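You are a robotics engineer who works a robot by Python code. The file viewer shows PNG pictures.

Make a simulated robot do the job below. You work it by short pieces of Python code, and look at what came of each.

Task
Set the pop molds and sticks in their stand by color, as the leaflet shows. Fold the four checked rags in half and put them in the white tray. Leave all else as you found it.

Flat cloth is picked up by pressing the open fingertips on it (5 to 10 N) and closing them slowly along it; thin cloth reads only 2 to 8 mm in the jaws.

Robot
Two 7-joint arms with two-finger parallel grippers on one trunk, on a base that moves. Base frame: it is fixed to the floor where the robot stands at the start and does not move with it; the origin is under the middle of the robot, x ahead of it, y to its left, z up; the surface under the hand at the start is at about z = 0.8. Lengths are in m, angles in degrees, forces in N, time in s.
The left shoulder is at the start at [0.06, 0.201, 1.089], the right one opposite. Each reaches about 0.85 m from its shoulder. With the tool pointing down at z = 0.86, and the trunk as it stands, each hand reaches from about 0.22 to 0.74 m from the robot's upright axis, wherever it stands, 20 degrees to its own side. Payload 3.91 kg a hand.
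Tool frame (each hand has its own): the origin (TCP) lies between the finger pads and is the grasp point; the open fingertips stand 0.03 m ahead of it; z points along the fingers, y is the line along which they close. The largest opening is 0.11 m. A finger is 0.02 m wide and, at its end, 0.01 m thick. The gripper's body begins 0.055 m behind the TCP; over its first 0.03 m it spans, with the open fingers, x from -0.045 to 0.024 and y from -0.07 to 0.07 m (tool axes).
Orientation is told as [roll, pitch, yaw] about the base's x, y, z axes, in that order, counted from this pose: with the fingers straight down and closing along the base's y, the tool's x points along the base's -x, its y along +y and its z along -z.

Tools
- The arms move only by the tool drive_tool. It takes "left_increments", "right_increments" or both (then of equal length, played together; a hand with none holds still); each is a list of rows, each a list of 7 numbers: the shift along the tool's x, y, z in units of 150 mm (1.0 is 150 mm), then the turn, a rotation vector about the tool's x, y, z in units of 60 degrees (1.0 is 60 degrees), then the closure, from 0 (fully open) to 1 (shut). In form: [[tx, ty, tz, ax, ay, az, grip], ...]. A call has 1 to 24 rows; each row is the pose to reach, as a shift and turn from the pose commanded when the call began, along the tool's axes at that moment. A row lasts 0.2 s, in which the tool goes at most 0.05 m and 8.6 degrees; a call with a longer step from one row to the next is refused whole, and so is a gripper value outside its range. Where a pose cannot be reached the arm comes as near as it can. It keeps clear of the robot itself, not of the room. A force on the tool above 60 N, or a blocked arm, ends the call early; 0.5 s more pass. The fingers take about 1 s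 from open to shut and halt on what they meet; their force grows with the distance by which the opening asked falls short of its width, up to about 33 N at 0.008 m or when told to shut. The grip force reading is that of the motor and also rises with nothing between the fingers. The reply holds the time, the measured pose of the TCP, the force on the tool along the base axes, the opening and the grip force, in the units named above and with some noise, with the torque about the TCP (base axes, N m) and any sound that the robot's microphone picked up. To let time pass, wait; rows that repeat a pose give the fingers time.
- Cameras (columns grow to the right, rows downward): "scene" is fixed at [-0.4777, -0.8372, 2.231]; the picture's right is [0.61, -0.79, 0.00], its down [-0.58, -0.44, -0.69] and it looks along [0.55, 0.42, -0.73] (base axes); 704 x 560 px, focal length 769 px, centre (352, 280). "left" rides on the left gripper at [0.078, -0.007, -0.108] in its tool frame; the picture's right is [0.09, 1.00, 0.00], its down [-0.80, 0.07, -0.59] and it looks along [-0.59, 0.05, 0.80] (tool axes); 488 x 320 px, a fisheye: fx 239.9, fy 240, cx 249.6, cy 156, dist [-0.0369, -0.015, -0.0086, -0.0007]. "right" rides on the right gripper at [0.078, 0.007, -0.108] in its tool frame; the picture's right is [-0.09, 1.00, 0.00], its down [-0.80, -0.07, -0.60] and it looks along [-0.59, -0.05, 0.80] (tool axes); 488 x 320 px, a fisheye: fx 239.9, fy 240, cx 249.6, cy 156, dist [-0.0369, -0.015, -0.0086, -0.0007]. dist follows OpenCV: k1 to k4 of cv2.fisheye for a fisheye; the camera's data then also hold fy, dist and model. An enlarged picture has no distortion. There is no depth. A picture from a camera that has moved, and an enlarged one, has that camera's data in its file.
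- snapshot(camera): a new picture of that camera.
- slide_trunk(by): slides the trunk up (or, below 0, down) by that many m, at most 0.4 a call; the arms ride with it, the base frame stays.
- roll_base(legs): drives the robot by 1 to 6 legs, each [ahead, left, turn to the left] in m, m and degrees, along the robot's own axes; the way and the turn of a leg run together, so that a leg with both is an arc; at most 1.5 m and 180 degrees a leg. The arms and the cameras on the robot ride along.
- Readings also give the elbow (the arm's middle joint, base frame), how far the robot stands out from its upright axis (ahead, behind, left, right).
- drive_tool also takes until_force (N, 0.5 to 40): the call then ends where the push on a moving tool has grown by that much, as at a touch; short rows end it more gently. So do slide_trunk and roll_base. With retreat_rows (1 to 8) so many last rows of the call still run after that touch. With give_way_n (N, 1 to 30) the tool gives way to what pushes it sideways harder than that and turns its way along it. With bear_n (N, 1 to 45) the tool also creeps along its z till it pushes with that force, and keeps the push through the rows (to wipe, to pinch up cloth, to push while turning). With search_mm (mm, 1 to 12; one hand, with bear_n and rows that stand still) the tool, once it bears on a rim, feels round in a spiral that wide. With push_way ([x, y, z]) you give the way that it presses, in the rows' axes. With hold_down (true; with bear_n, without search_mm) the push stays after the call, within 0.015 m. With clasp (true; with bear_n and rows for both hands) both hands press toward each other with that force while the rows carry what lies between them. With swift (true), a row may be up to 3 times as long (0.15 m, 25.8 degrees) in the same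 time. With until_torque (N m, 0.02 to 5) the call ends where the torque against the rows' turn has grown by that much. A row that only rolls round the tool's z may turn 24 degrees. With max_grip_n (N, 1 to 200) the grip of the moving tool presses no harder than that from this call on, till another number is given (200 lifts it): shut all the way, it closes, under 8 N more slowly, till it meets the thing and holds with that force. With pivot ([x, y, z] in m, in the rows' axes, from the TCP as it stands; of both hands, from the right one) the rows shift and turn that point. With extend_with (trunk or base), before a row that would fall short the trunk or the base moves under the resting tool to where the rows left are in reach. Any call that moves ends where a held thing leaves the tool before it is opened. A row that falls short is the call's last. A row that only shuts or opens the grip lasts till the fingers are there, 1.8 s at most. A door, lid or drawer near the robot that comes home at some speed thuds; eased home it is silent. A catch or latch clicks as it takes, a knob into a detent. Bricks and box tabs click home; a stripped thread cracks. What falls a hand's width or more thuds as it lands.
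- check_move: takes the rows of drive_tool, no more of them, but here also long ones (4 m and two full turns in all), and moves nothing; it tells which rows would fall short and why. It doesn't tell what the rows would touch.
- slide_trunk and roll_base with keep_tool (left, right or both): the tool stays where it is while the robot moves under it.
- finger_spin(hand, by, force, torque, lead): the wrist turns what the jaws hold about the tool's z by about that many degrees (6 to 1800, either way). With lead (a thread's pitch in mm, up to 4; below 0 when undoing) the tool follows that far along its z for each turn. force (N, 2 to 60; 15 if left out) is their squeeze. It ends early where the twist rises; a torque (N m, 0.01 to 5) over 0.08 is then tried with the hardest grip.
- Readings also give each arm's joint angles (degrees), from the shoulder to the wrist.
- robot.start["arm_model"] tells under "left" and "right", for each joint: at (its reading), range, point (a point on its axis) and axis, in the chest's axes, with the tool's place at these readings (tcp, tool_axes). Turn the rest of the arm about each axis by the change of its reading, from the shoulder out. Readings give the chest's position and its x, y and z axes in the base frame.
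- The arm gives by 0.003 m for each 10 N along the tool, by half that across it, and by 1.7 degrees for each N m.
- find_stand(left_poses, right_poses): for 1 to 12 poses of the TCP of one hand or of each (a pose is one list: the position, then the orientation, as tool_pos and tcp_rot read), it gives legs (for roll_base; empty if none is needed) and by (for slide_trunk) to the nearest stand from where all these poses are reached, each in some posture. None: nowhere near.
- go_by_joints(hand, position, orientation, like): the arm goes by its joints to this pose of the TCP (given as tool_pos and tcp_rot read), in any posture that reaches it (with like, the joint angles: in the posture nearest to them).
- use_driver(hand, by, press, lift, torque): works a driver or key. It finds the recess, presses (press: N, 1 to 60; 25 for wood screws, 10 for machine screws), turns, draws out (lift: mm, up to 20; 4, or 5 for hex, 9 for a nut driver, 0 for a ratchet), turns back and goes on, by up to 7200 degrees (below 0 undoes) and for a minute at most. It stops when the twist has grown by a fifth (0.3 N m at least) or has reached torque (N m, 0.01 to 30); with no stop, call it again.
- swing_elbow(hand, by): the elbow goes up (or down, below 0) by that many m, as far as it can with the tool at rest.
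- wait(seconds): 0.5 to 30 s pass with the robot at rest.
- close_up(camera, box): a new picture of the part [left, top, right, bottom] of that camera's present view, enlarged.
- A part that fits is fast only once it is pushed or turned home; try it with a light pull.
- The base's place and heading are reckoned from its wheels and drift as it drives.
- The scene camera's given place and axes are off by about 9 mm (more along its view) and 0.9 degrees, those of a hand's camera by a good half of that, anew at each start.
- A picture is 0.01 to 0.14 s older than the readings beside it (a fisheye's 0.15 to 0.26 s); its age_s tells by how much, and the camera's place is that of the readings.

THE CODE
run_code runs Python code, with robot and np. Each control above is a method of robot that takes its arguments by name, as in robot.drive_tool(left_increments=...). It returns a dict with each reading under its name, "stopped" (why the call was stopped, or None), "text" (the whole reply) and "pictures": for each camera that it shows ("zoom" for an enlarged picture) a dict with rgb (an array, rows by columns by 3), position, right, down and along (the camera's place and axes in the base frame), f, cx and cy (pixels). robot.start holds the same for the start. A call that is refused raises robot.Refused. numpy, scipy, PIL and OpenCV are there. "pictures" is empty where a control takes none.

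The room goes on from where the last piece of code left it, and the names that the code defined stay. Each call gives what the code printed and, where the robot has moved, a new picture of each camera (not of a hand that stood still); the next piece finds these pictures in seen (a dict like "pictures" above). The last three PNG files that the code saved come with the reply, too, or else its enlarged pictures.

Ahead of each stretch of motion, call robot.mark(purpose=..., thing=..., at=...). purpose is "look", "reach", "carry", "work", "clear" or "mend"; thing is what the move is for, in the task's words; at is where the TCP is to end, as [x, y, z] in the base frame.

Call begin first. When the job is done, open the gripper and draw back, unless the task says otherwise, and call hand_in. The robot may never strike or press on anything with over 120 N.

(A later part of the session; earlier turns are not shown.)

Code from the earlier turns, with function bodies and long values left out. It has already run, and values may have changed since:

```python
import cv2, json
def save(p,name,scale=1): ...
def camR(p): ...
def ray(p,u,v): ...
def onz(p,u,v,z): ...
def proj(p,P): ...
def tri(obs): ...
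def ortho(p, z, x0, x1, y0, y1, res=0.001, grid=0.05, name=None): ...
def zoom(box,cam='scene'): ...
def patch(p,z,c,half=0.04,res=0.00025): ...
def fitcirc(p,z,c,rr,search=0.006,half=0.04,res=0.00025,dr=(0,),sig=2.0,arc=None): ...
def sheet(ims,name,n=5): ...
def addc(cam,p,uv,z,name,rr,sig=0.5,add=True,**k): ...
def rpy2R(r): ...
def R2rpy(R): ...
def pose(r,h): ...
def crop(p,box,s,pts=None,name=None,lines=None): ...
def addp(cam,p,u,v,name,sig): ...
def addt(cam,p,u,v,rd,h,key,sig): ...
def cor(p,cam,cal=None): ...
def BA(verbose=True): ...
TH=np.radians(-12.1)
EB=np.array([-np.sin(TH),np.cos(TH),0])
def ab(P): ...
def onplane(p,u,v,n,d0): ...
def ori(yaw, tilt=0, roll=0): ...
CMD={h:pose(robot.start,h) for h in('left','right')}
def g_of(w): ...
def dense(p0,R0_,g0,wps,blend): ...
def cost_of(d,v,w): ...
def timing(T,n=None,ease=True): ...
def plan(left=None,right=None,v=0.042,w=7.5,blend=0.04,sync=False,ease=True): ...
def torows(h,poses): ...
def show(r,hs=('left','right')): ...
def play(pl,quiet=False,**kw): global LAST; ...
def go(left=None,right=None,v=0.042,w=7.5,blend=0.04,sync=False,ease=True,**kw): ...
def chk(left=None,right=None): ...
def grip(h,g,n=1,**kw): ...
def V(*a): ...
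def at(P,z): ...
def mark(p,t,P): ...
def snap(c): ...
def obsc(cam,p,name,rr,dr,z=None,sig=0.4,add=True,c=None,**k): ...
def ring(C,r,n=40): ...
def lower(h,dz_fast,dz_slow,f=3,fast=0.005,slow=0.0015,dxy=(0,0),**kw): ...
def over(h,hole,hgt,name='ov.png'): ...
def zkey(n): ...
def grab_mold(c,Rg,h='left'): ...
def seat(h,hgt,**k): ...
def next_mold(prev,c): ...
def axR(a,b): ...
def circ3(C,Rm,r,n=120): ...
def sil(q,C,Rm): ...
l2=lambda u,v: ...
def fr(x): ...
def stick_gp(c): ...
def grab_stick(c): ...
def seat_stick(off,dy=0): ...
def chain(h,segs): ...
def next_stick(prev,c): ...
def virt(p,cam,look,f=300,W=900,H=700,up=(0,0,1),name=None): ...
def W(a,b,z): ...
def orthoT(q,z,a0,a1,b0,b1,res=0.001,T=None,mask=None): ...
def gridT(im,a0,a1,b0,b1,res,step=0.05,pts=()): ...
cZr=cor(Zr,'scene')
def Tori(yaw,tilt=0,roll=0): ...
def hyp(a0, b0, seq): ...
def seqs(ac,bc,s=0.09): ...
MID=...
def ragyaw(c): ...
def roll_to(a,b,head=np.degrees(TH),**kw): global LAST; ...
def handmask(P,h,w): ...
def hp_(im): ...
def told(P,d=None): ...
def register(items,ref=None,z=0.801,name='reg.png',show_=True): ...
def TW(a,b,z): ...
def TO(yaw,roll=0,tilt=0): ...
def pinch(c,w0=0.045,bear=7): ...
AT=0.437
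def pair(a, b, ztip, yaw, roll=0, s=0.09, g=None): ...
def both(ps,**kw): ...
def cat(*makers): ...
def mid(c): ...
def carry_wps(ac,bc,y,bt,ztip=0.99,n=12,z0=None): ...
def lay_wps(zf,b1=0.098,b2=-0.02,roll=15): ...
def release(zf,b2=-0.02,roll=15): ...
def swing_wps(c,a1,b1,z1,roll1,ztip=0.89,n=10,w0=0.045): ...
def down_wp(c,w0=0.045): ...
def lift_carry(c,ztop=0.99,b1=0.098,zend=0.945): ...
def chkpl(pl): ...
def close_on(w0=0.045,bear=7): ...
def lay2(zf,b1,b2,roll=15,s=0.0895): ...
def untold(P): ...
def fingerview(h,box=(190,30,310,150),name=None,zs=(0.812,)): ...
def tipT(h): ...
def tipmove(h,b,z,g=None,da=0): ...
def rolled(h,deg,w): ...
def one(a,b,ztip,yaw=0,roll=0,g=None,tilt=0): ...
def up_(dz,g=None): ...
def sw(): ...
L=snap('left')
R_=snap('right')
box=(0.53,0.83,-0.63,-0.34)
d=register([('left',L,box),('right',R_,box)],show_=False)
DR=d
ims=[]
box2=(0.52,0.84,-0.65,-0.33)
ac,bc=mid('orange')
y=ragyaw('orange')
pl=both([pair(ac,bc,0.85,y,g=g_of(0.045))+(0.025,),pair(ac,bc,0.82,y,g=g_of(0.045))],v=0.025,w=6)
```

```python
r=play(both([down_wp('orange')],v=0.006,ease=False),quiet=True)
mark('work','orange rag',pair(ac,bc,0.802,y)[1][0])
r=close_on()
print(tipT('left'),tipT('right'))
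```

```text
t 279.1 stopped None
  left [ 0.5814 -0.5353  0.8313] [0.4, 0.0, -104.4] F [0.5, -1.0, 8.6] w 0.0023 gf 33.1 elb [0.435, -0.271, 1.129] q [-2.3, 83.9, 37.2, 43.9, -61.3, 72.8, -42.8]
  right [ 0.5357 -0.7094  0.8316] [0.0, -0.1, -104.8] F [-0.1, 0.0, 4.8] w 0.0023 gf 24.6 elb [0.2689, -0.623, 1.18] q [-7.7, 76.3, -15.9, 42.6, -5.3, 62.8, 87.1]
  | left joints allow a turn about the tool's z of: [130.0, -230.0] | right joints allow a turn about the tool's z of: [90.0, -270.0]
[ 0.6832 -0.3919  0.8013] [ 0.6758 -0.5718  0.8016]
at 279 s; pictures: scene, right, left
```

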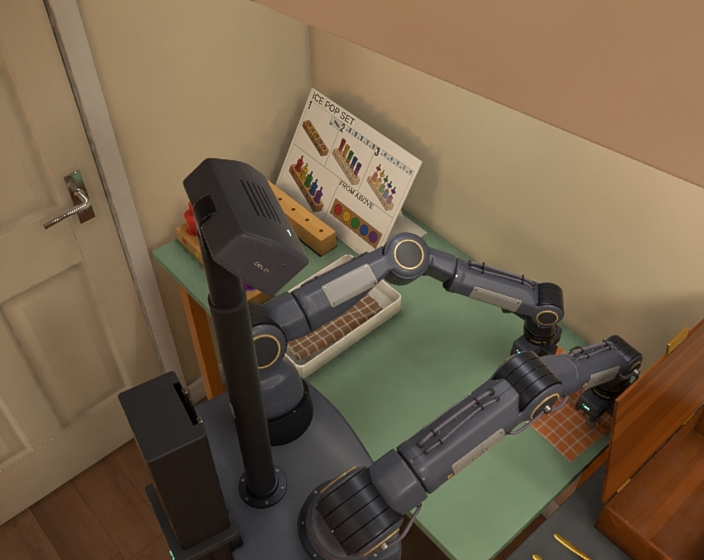

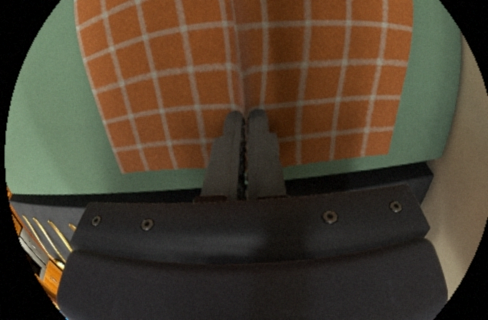

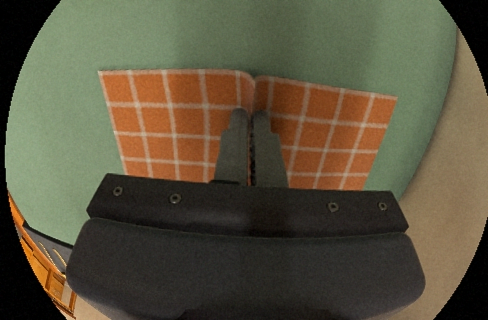

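```python
pl=cat(lambda:both([pair(ac,bc,0.815,y)],v=0.007,ease=False),
       lambda:both([pair(ac-0.003,bc+0.008,0.92,y)],v=0.022,ease=False),
       lambda:both([pair(ac-0.008,bc+0.02,0.965,y)+(0.02,),pair(0.64,-0.42,0.99,-90)],v=0.025,w=6))
if chkpl(pl):
    mark('carry','orange rag',TW(AT+0.09,0.098,0.985))
    r=play(pl)
    print(tipT('left'),tipT('right'))
    z=zoom([470,290,640,425]); save(z,'z1.png')
```

```text
13 rows: every row is in reach
t 282.3 stopped None
  left [ 0.5541 -0.4656  1.0168] [-0.6, 0.1, -102.6] F [-0.6, -0.6, -0.1] w 0.0023 gf 33.1 elb [0.42, -0.184, 1.254] q [2.5, 58.1, 43.1, 63.2, -53.2, 84.8, -38.0]
  right [ 0.5131 -0.6408  1.0171] [0.1, -0.1, -102.2] F [-0.2, -0.5, -0.3] w 0.0023 gf 24.4 elb [0.214, -0.582, 1.306] q [-21.3, 55.2, -16.7, 55.2, -6.3, 74.5, 91.3]
  | left joints allow a turn about the tool's z of: [140.0, -260.0] | right joints allow a turn about the tool's z of: [90.0, -280.0]
[ 0.641  -0.3296  0.9868] [ 0.6391 -0.5097  0.9871]
at 282 s; pictures: scene, right, left, z1.png
```

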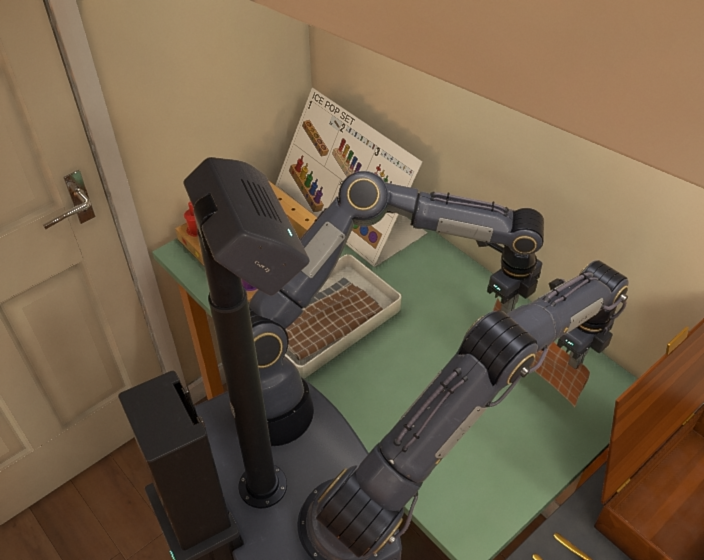

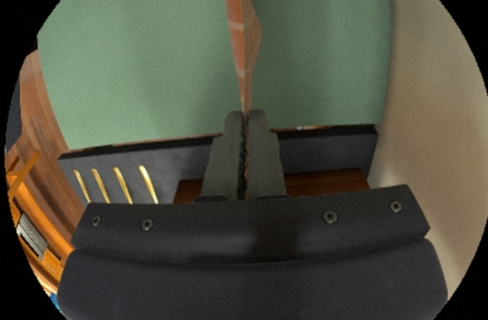

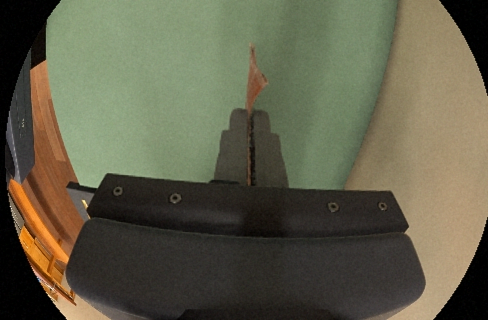

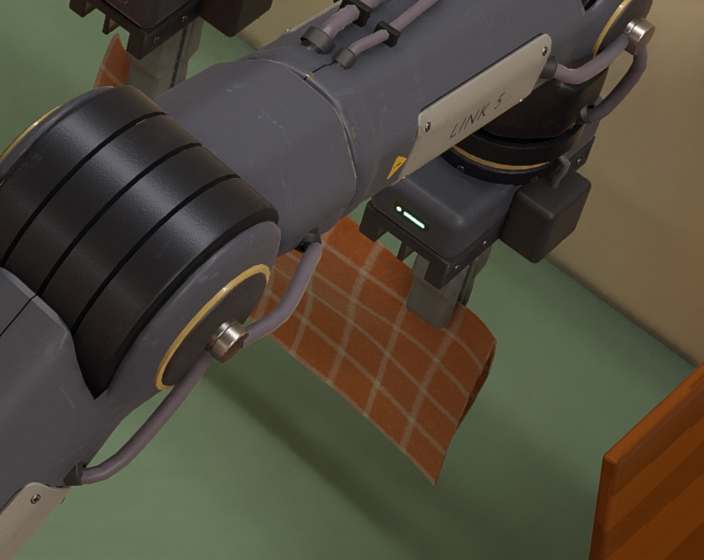

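```python
zT=zoom([260,245,415,375]); cZt=cor(zT,'scene'); save(zT,'z1.png')
mark('carry','orange rag',TW(AT+0.09,0.098,0.985))
r=roll_to(0.032,-0.14)
print(tipT('left'),tipT('right'))
```

```text
t 284.6 stopped None
  left [ 0.5888 -0.1874  1.0167] [-0.5, 0.1, -90.5] F [-0.4, -1.1, 0.0] w 0.0023 gf 33.4 elb [0.398, 0.059, 1.254] q [2.6, 58.0, 43.1, 63.4, -53.2, 84.6, -38.0]
  right [ 0.586  -0.3678  1.0168] [0.1, -0.1, -90.1] F [-0.4, 0.4, -0.3] w 0.0023 gf 24.2 elb [0.281, -0.374, 1.305] q [-21.3, 55.3, -16.7, 55.1, -6.3, 74.5, 91.3]
base [ 0.0317 -0.1355] -11.9 leg [-0.0359  0.1487]
[ 0.6151 -0.0506  0.9867] [ 0.6515 -0.2274  0.9868]
at 285 s; pictures: scene, right, left, z1.png
```

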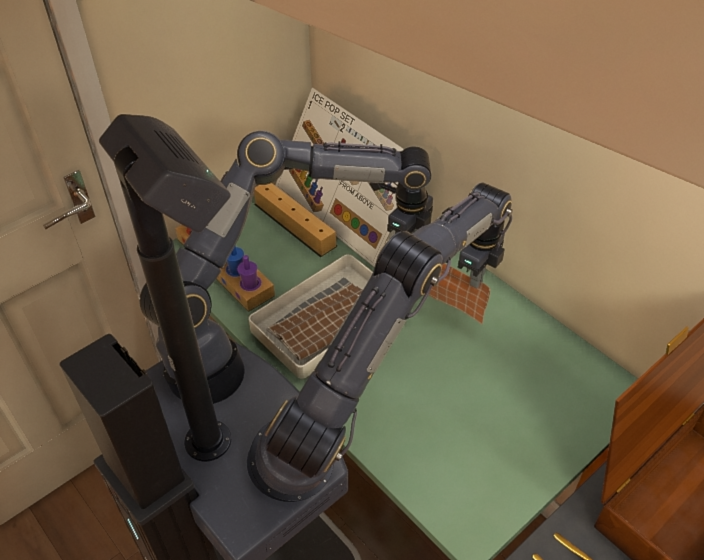

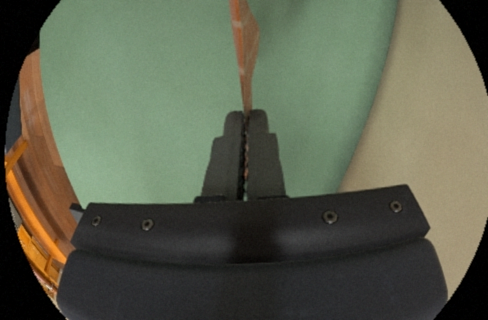

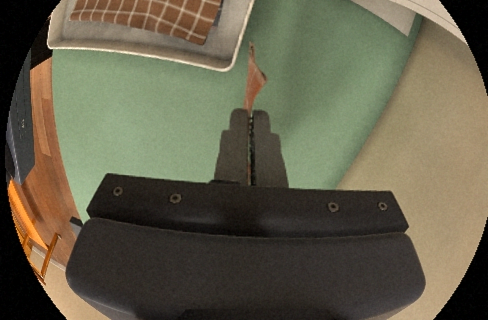

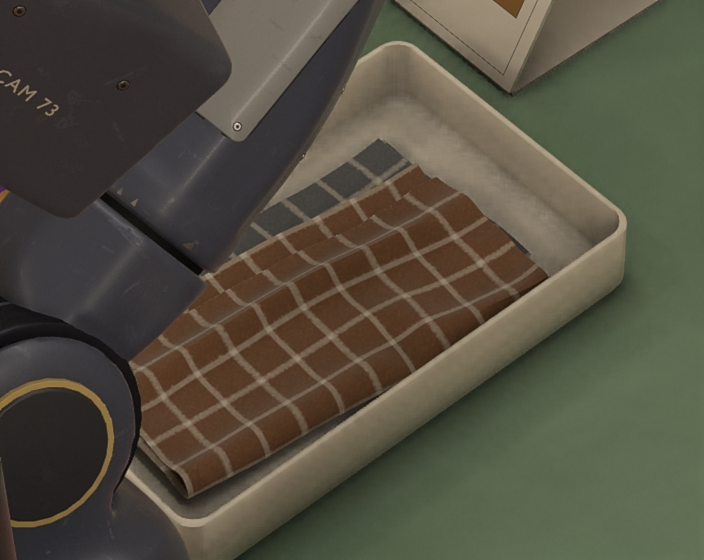

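```python
L=snap('left'); cl=cor(L,'left')
box=(0.25,0.63,-0.10,0.15)
def rimview(q,T,res=0.0006):
    im=cv2.convertScaleAbs(orthoT(q,0.847,*box,res=res,T=T),alpha=1.3); im=gridT(im,*box,res,step=0.05)
    f=lambda a,b:(int(round((box[3]-b)/res)),int(round((box[1]-a)/res)))
    cv2.rectangle(im,f(0.597,0.128),f(0.277,-0.072),(255,0,0),1); return im
save(np.hstack([rimview(cZt,None),rimview(cl,told)]),'o.png')
```

```text
at 285 s; pictures: o.png
```

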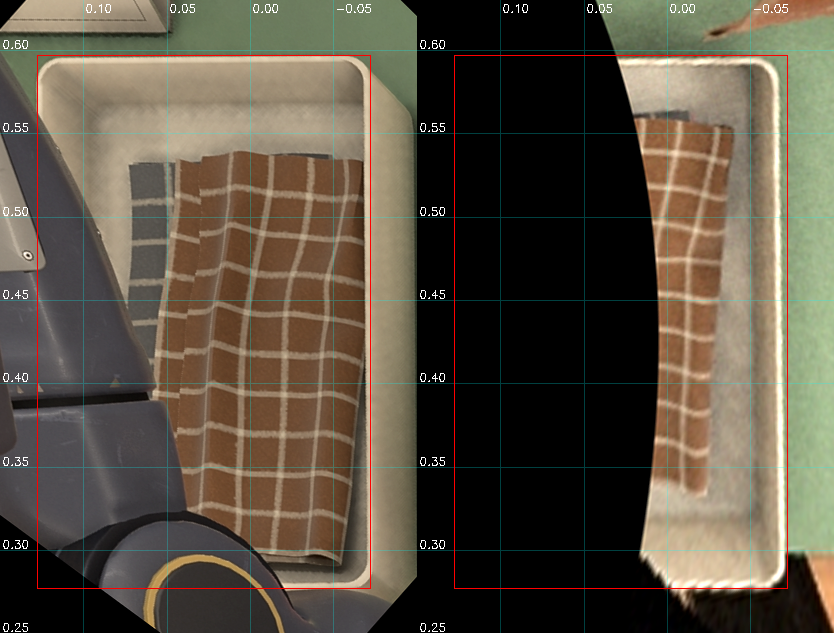

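```python
DR=DR+np.r_[0.0025*EB[:2],0]
tl,tr=tipT('left'),tipT('right'); a0,b0=(tl[:2]+tr[:2])/2; y0=-90-np.degrees(np.arctan2(tl[0]-tr[0],tl[1]-tr[1])); print(a0,b0,y0)
pl=both(carry_wps(a0,b0,y0,0.096,ztip=0.99,n=8)+[pair(AT,0.098,0.945,0)],v=0.028,w=6)
if chkpl(pl):
    mark('carry','orange rag',pair(AT,-0.02,0.83,0,15)[1][0])
    r=play(pl)
    print(tipT('left'),tipT('right'))
    z=zoom([240,230,410,365]); save(z,'z1.png')
```

```text
0.632823447577026 -0.14140850257225743 -78.36522346190814
17 rows: every row is in reach
t 289.0 stopped None
  left [0.3591 0.0176 0.9742] [-0.1, -0.1, -12.7] F [0.2, -0.3, 0.1] w 0.0023 gf 33.1 elb [0.188, 0.174, 1.391] q [29.5, 11.1, 34.1, 131.1, -36.9, 47.4, 30.4]
  right [ 0.535  -0.0212  0.9746] [0.2, 0.1, -12.5] F [-0.6, -0.3, -0.1] w 0.0023 gf 24.0 elb [0.29, -0.21, 1.24] q [-44.6, 77.1, 0.3, 38.7, -14.5, 78.8, 50.1]
  | left joints allow a turn about the tool's z of: [230.0, -150.0] | right joints allow a turn about the tool's z of: [130.0, -230.0]
[0.3465 0.0977 0.9442] [0.5265 0.0978 0.9446]
at 289 s; pictures: scene, right, left, z1.png
```

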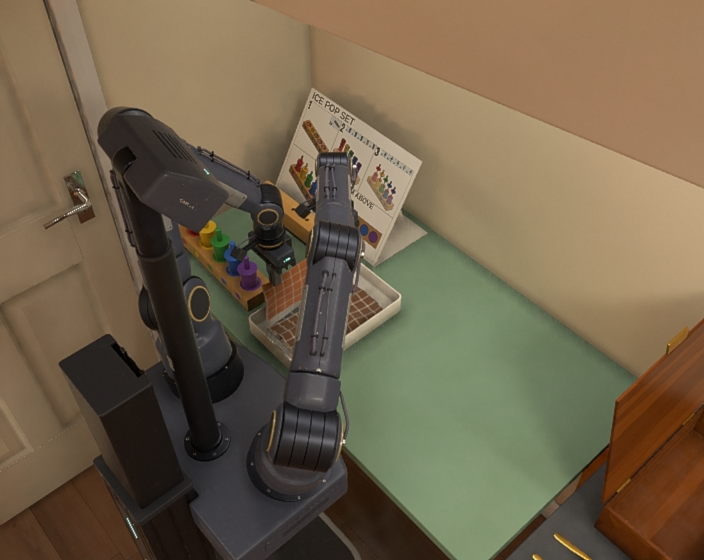

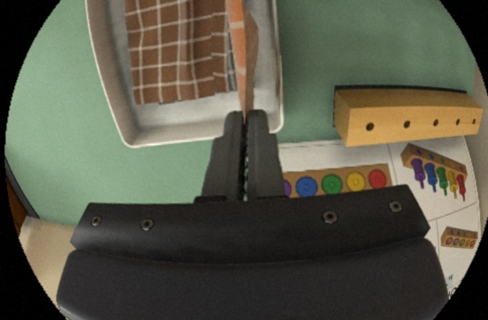

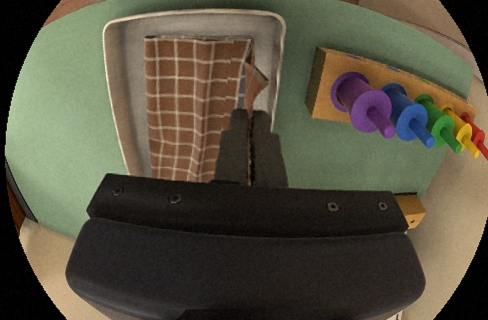

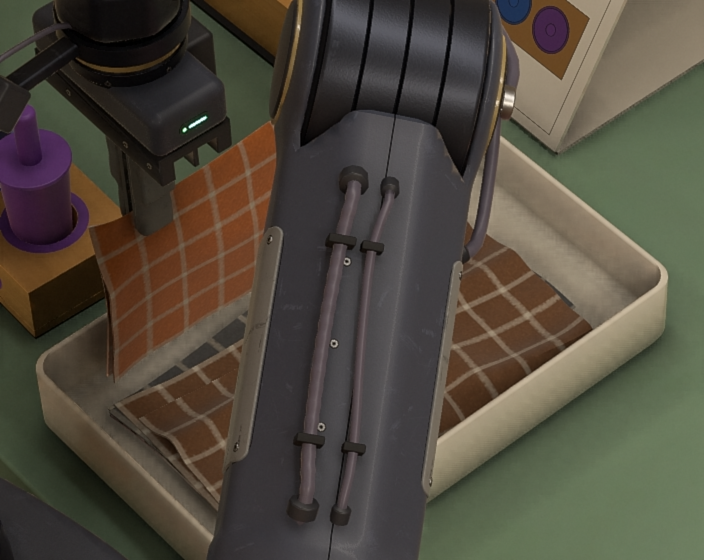

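```python
cz=cor(z,'scene')
def onb(q,u,v,b,T=None):
    d=ray(q,u,v); o=np.array(q['position']); n=EB
    return ab(o+d*((b-o@n)/(d@n)))
for nm,(u,v) in dict(corner=(116,381),mid=(240,312),top=(90,228),tip=(150,236)).items():
    print(nm,[onb(cz,u,v,b) for b in(0.093,0.098)])
L=snap('left'); R_=snap('right'); cl=cor(L,'left'); cr=cor(R_,'right')
save(np.hstack([rimview(cl,told),rimview(cr,told)]),'o.png')
save(np.hstack([cv2.resize(L['rgb'][0:160,170:330],None,fx=4,fy=4,interpolation=cv2.INTER_CUBIC),cv2.resize(R_['rgb'][0:160,170:330],None,fx=4,fy=4,interpolation=cv2.INTER_CUBIC)]),'l.png')
```

```text
corner [array([0.3131, 0.093 , 0.832 ]), array([0.316, 0.098, 0.825])]
mid [array([0.4024, 0.093 , 0.8233]), array([0.4058, 0.098 , 0.8163])]
top [array([0.3101, 0.093 , 0.9634]), array([0.3131, 0.098 , 0.9571])]
tip [array([0.3473, 0.093 , 0.9298]), array([0.3504, 0.098 , 0.9233])]
at 290 s; pictures: o.png, l.png
```

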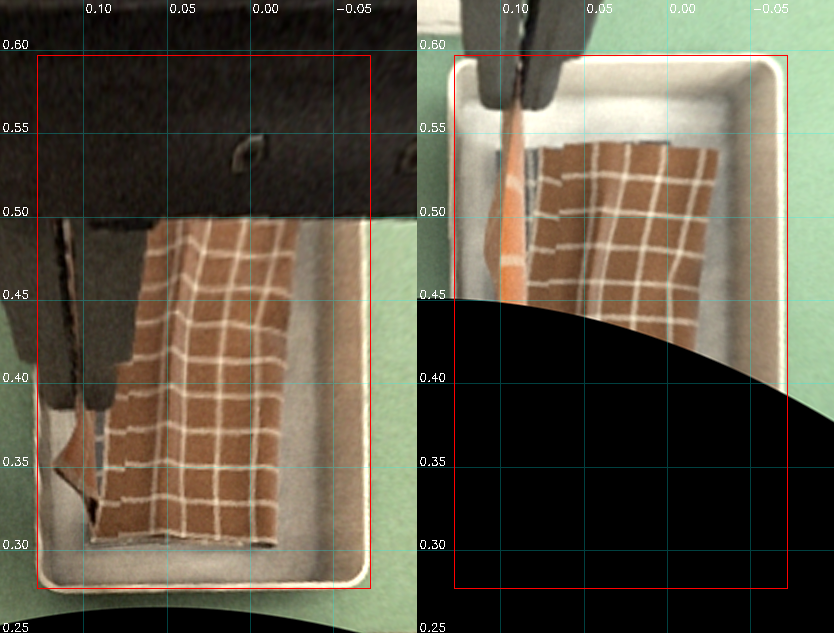

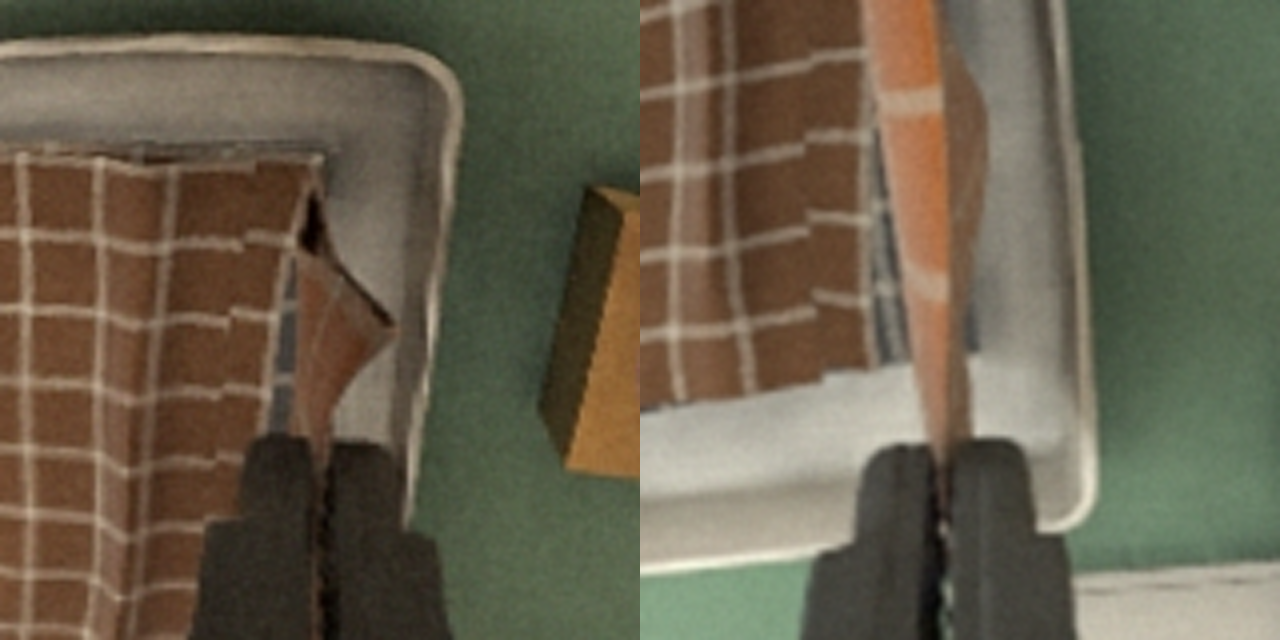

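```python
ps=lay2(0.815,0.098,-0.021); ps[-1]=pair(AT,-0.021,0.831,0,15,s=0.0895)
pl=both(ps,v=0.016,w=4)
if chkpl(pl):
    r=play(pl)
    print(tipT('left'),tipT('right'))
    z=zoom([240,250,410,385]); save(z,'z1.png')
    L=snap('left'); R_=snap('right')
    save(np.vstack([cv2.resize(L['rgb'][0:200,60:440],None,fx=2.5,fy=2.5,interpolation=cv2.INTER_CUBIC),cv2.resize(R_['rgb'][0:200,60:440],None,fx=2.5,fy=2.5,interpolation=cv2.INTER_CUBIC)]),'l.png')
```

```text
13 rows: every row is in reach
t 292.9 stopped None
  left [ 0.3326 -0.1067  0.8603] [14.7, 0.1, -12.4] F [-0.1, -0.1, 0.0] w 0.0023 gf 33.1 elb [0.371, 0.038, 1.297] q [-5.5, 51.6, 25.6, 125.7, -71.0, 55.3, 92.0]
  right [ 0.5077 -0.1454  0.8606] [15.1, 0.1, -12.4] F [-0.2, -0.4, -0.2] w 0.0023 gf 23.9 elb [0.309, -0.337, 1.269] q [-24.7, 65.0, 3.6, 80.2, -12.9, 37.5, 37.4]
  | left joints allow a turn about the tool's z of: [270.0, -190.0] | right joints allow a turn about the tool's z of: [180.0, -240.0]
[ 0.3473 -0.0217  0.8313] [ 0.5266 -0.0216  0.8316]
at 293 s; pictures: scene, right, left, z1.png, l.png
```

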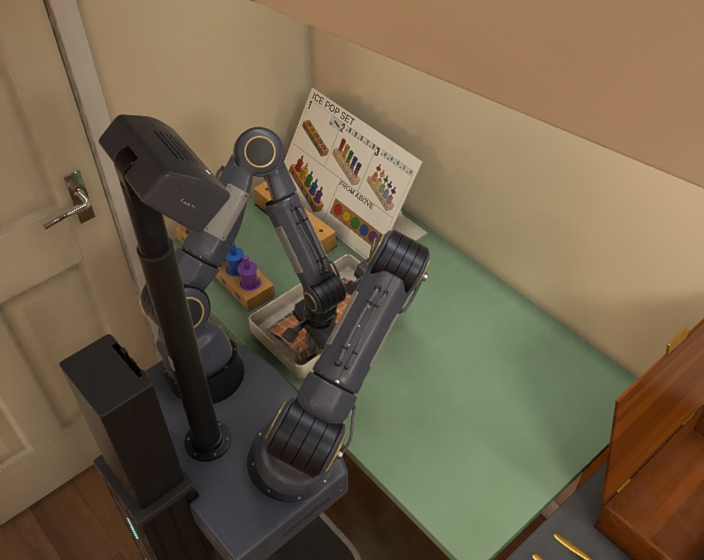

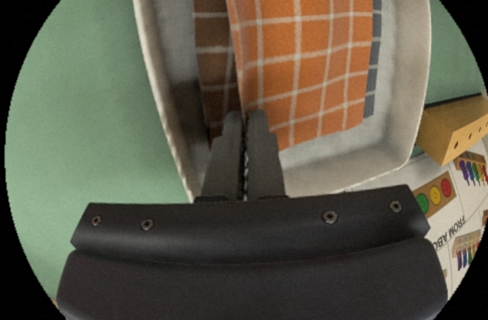

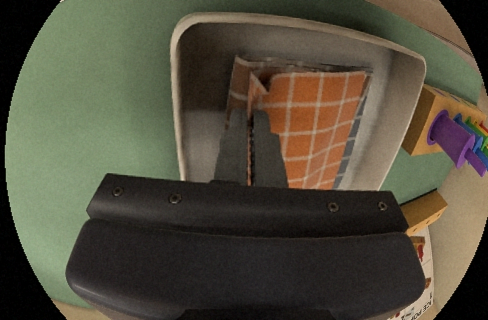

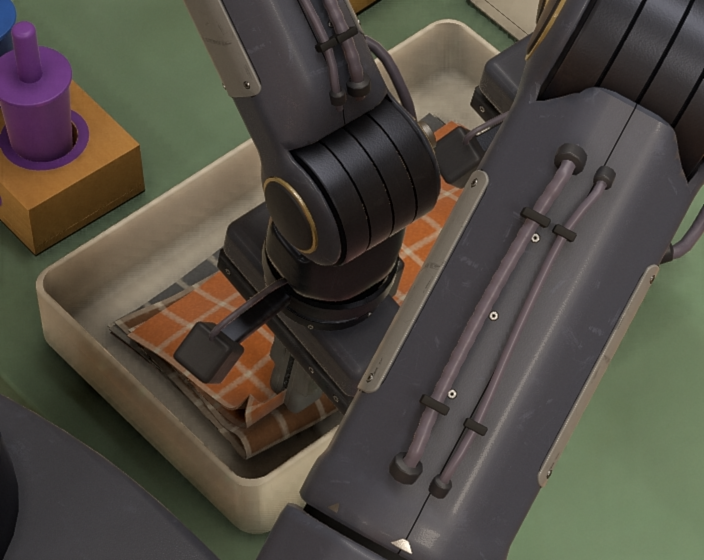

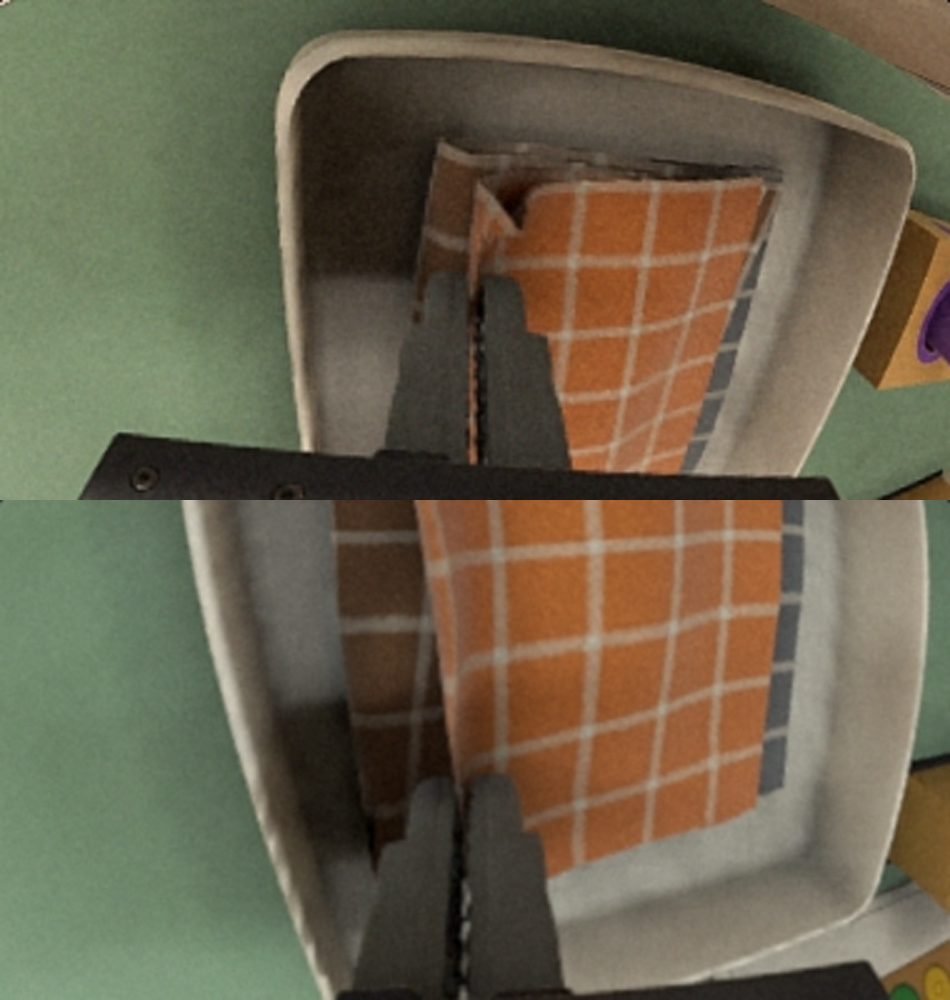

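```python
mark('clear','orange rag',pair(AT,-0.045,0.90,0,10)[1][0])
r=play({h:[(*CMD[h],g_of(0.02))]*2 for h in('left','right')})
z=zoom([255,300,335,375]); save(cv2.convertScaleAbs(z['rgb'],alpha=1.5),'z1.png')
L=snap('left'); R_=snap('right')
save(np.vstack([cv2.resize(L['rgb'][0:200,60:440],None,fx=2.5,fy=2.5,interpolation=cv2.INTER_CUBIC),cv2.resize(R_['rgb'][0:200,60:440],None,fx=2.5,fy=2.5,interpolation=cv2.INTER_CUBIC)]),'l.png')
```

```text
t 293.8 stopped None
  left [ 0.3328 -0.1067  0.86  ] [15.1, -0.2, -12.4] F [-0.3, -0.3, 0.0] w 0.0201 gf 0.1 elb [0.371, 0.037, 1.296] q [-5.7, 51.7, 25.6, 125.7, -71.2, 55.6, 92.5]
  right [ 0.5075 -0.1456  0.8599] [15.0, 0.1, -12.4] F [-0.1, -0.5, -0.2] w 0.0201 gf 0.2 elb [0.309, -0.337, 1.268] q [-24.7, 65.0, 3.6, 80.2, -12.9, 37.6, 37.4]
  | left joints allow a turn about the tool's z of: [270.0, -190.0] | right joints allow a turn about the tool's z of: [180.0, -240.0]
at 294 s; pictures: scene, right, left, z1.png, l.png
```

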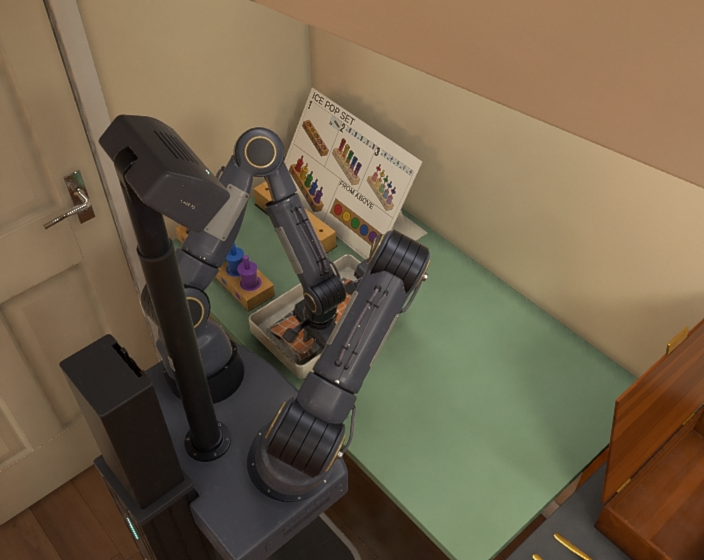

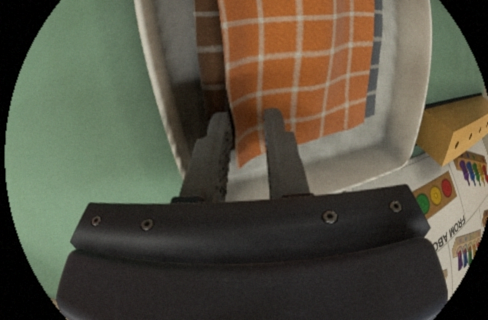

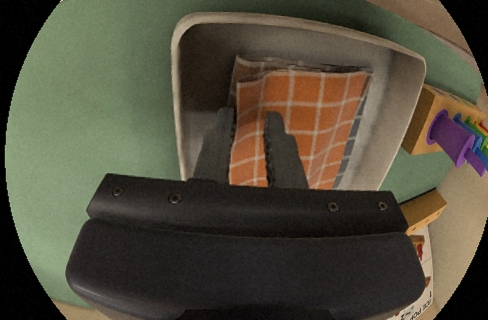

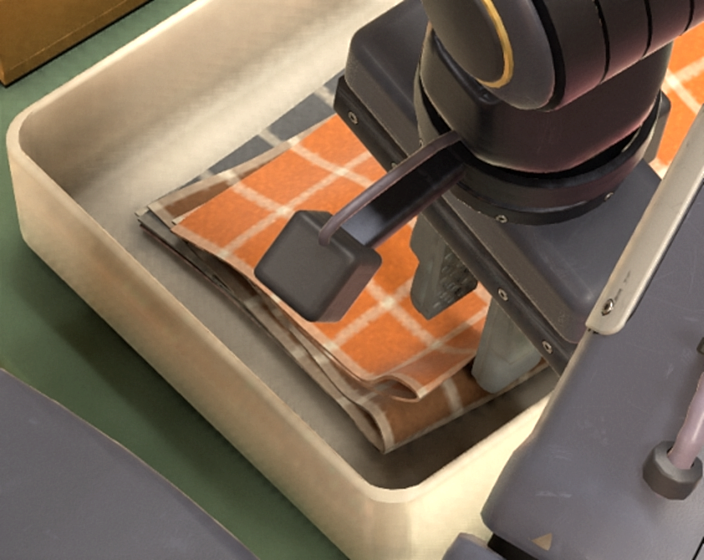

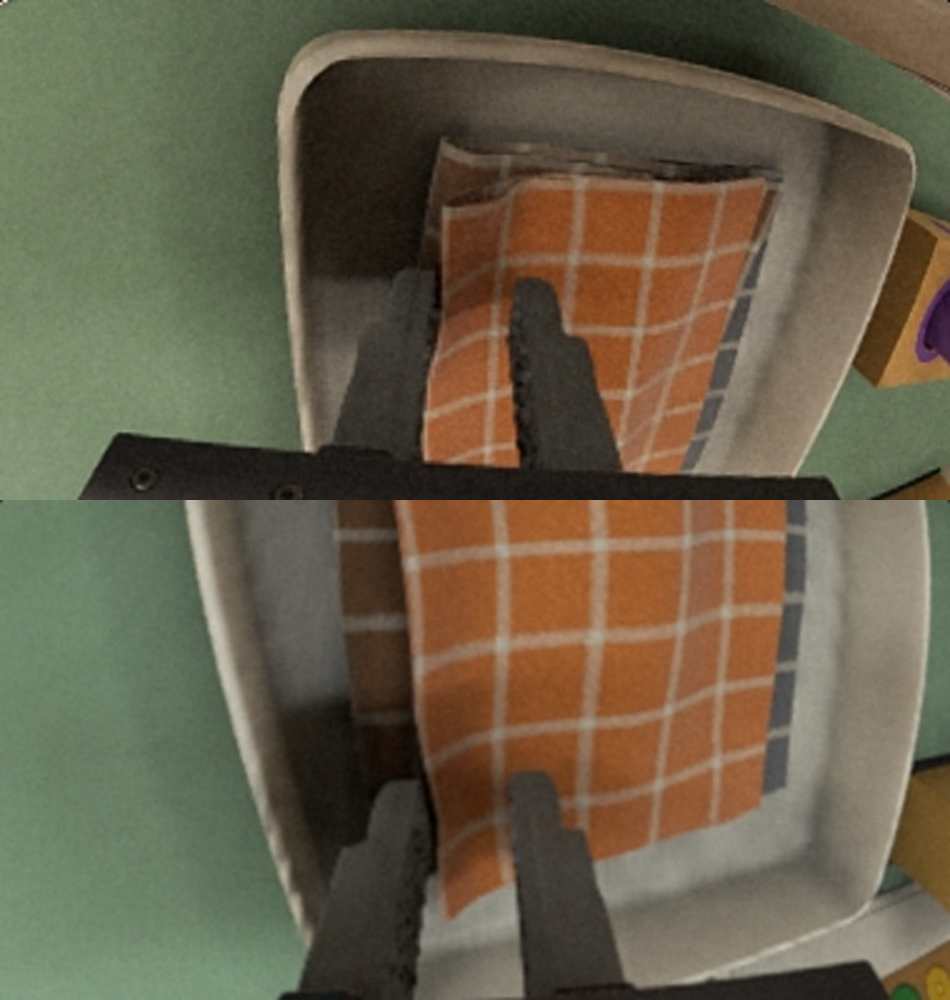

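```python
b2=-0.021
ps=[pair(AT,b2-0.012,0.848,0,15,s=0.0895)+(0.01,),pair(AT,b2-0.02,0.895,0,10,g=g_of(0.025),s=0.0895)]
pl=cat(lambda:both(ps,v=0.014,w=4,ease=False),
       lambda:plan(left=[one(0.355,-0.02,0.95,0,3,g=g_of(0.06))+(0.03,),one(0.42,0.10,1.04,0,0,g=0.0)],
                   right=[one(0.527,-0.07,0.95,0,3,g=g_of(0.06))+(0.03,),one(0.44,-0.36,1.04,0,0,g=0.0)],v=0.035,w=6))
if chkpl(pl):
    mark('clear','orange rag',pl['left'][-1][0])
    r=play(pl)
    z=zoom([240,250,410,385]); save(cv2.convertScaleAbs(z['rgb'],alpha=1.3),'z1.png')
    z2=zoom([165,195,295,315]); save(z2,'z2.png')
```

```text
18 rows: every row is in reach
t 298.6 stopped None
  left [0.4318 0.0039 1.0695] [0.1, -0.1, -12.3] F [-0.3, -0.4, -0.1] w 0.1098 gf 0.1 elb [0.197, 0.179, 1.386] q [32.2, 12.9, 44.7, 109.1, -31.0, 69.2, 24.7]
  right [ 0.352  -0.4502  1.0699] [0.0, 0.1, -12.4] F [0.2, -0.7, -0.2] w 0.1083 gf 0.0 elb [0.067, -0.461, 1.406] q [-11.9, 11.8, -7.2, 106.2, -20.4, 65.3, 14.6]
  | left joints allow a turn about the tool's z of: [230.0, -150.0] | right joints allow a turn about the tool's z of: [160.0, -190.0]
at 299 s; pictures: scene, right, left, z1.png, z2.png
```

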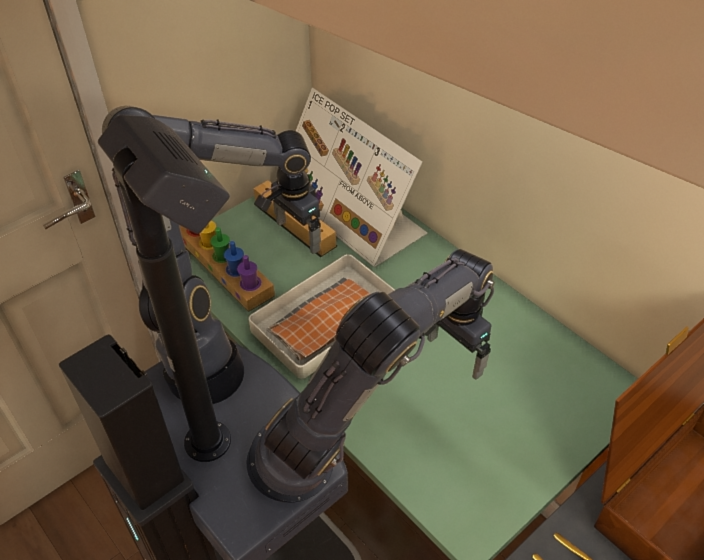

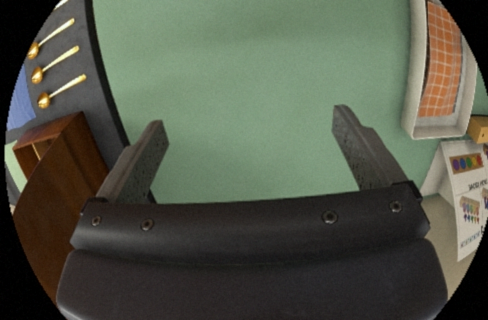

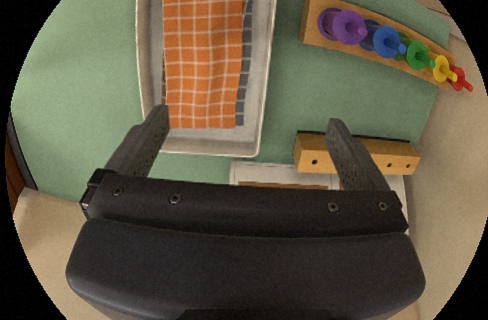

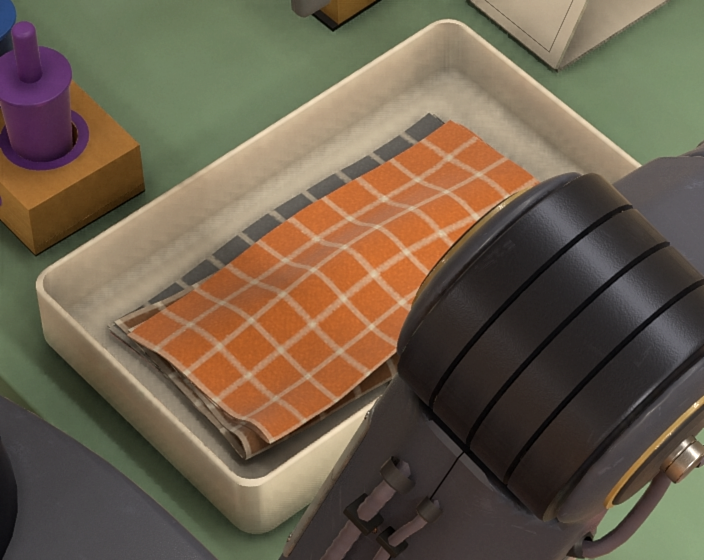

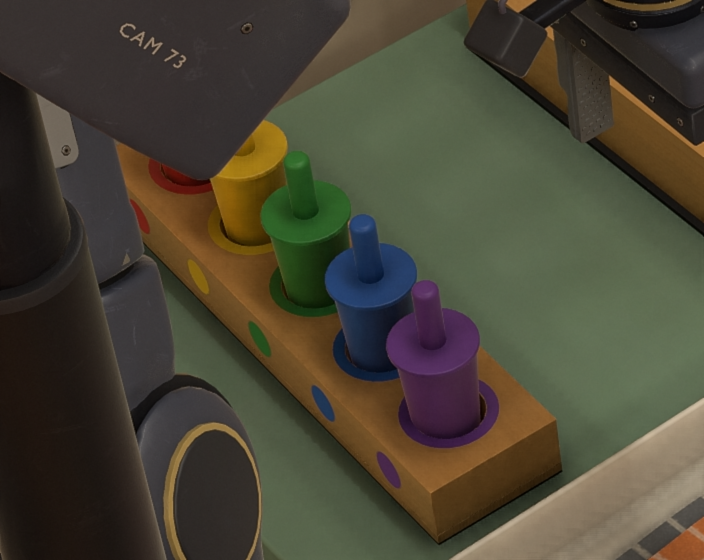

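```python
S=snap('scene'); S0=robot.start['pictures']['scene']
save(np.hstack([S0['rgb'],S['rgb']]),'cmp.png')
L=snap('left'); cl=cor(L,'left')
zl=zoom([290,0,488,130],'left'); zr=zoom([380,0,488,150],'right')
cz=cor(z,'scene'); box=(0.27,0.61,-0.08,0.14)
a=gridT(cv2.convertScaleAbs(orthoT(cz,0.818,*box,res=0.0006),alpha=1.3),*box,0.0006,step=0.02)
b=gridT(cv2.convertScaleAbs(orthoT(cl,0.818,*box,res=0.0006,T=told),alpha=1.3),*box,0.0006,step=0.02)
save(np.hstack([a,b]),'o.png')
h=480
f=lambda p:cv2.resize(p['rgb'],(int(p['rgb'].shape[1]*h/p['rgb'].shape[0]),h),interpolation=cv2.INTER_CUBIC)
save(np.hstack([f(zl),f(zr)]),'h.png')
```

```text
at 299 s; pictures: cmp.png, o.png, h.png
```

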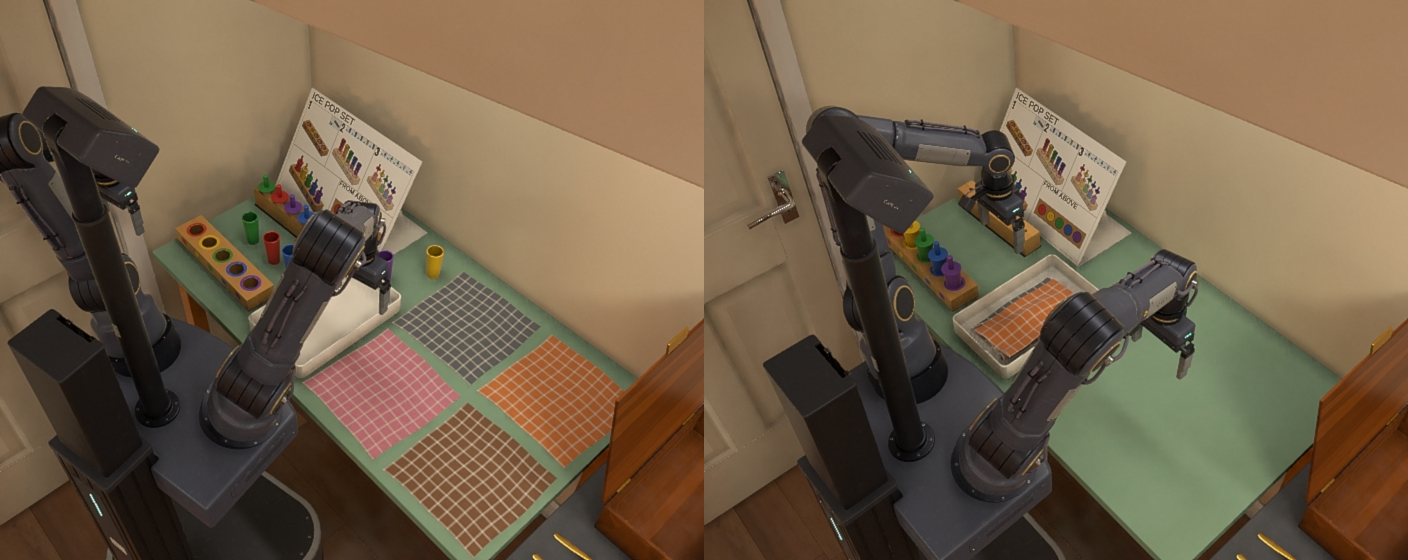

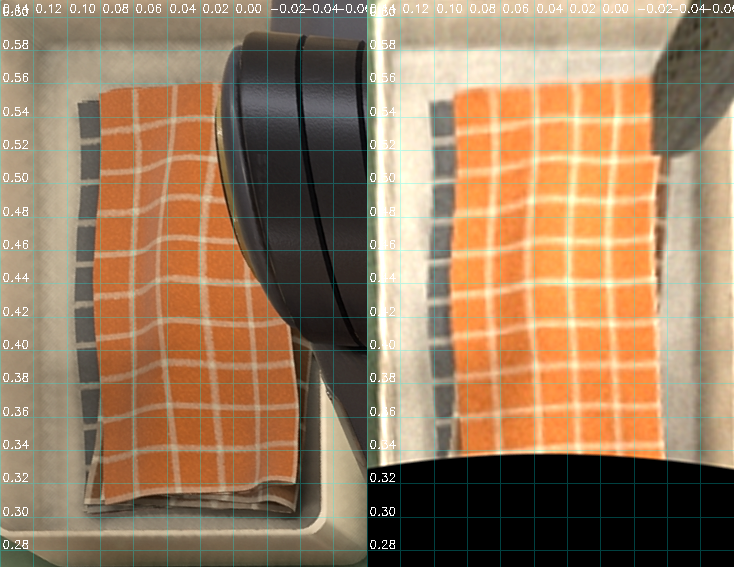

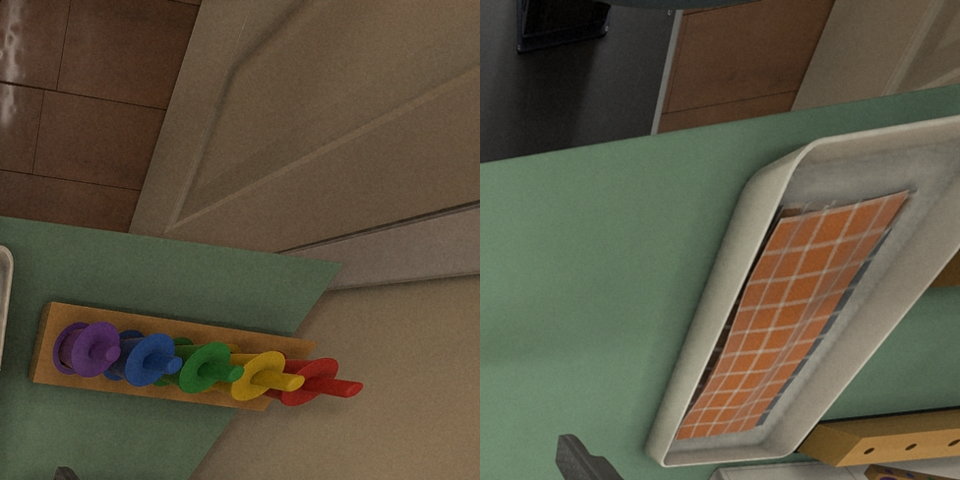

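Request:
hand_in()

```text
Handed in.
```

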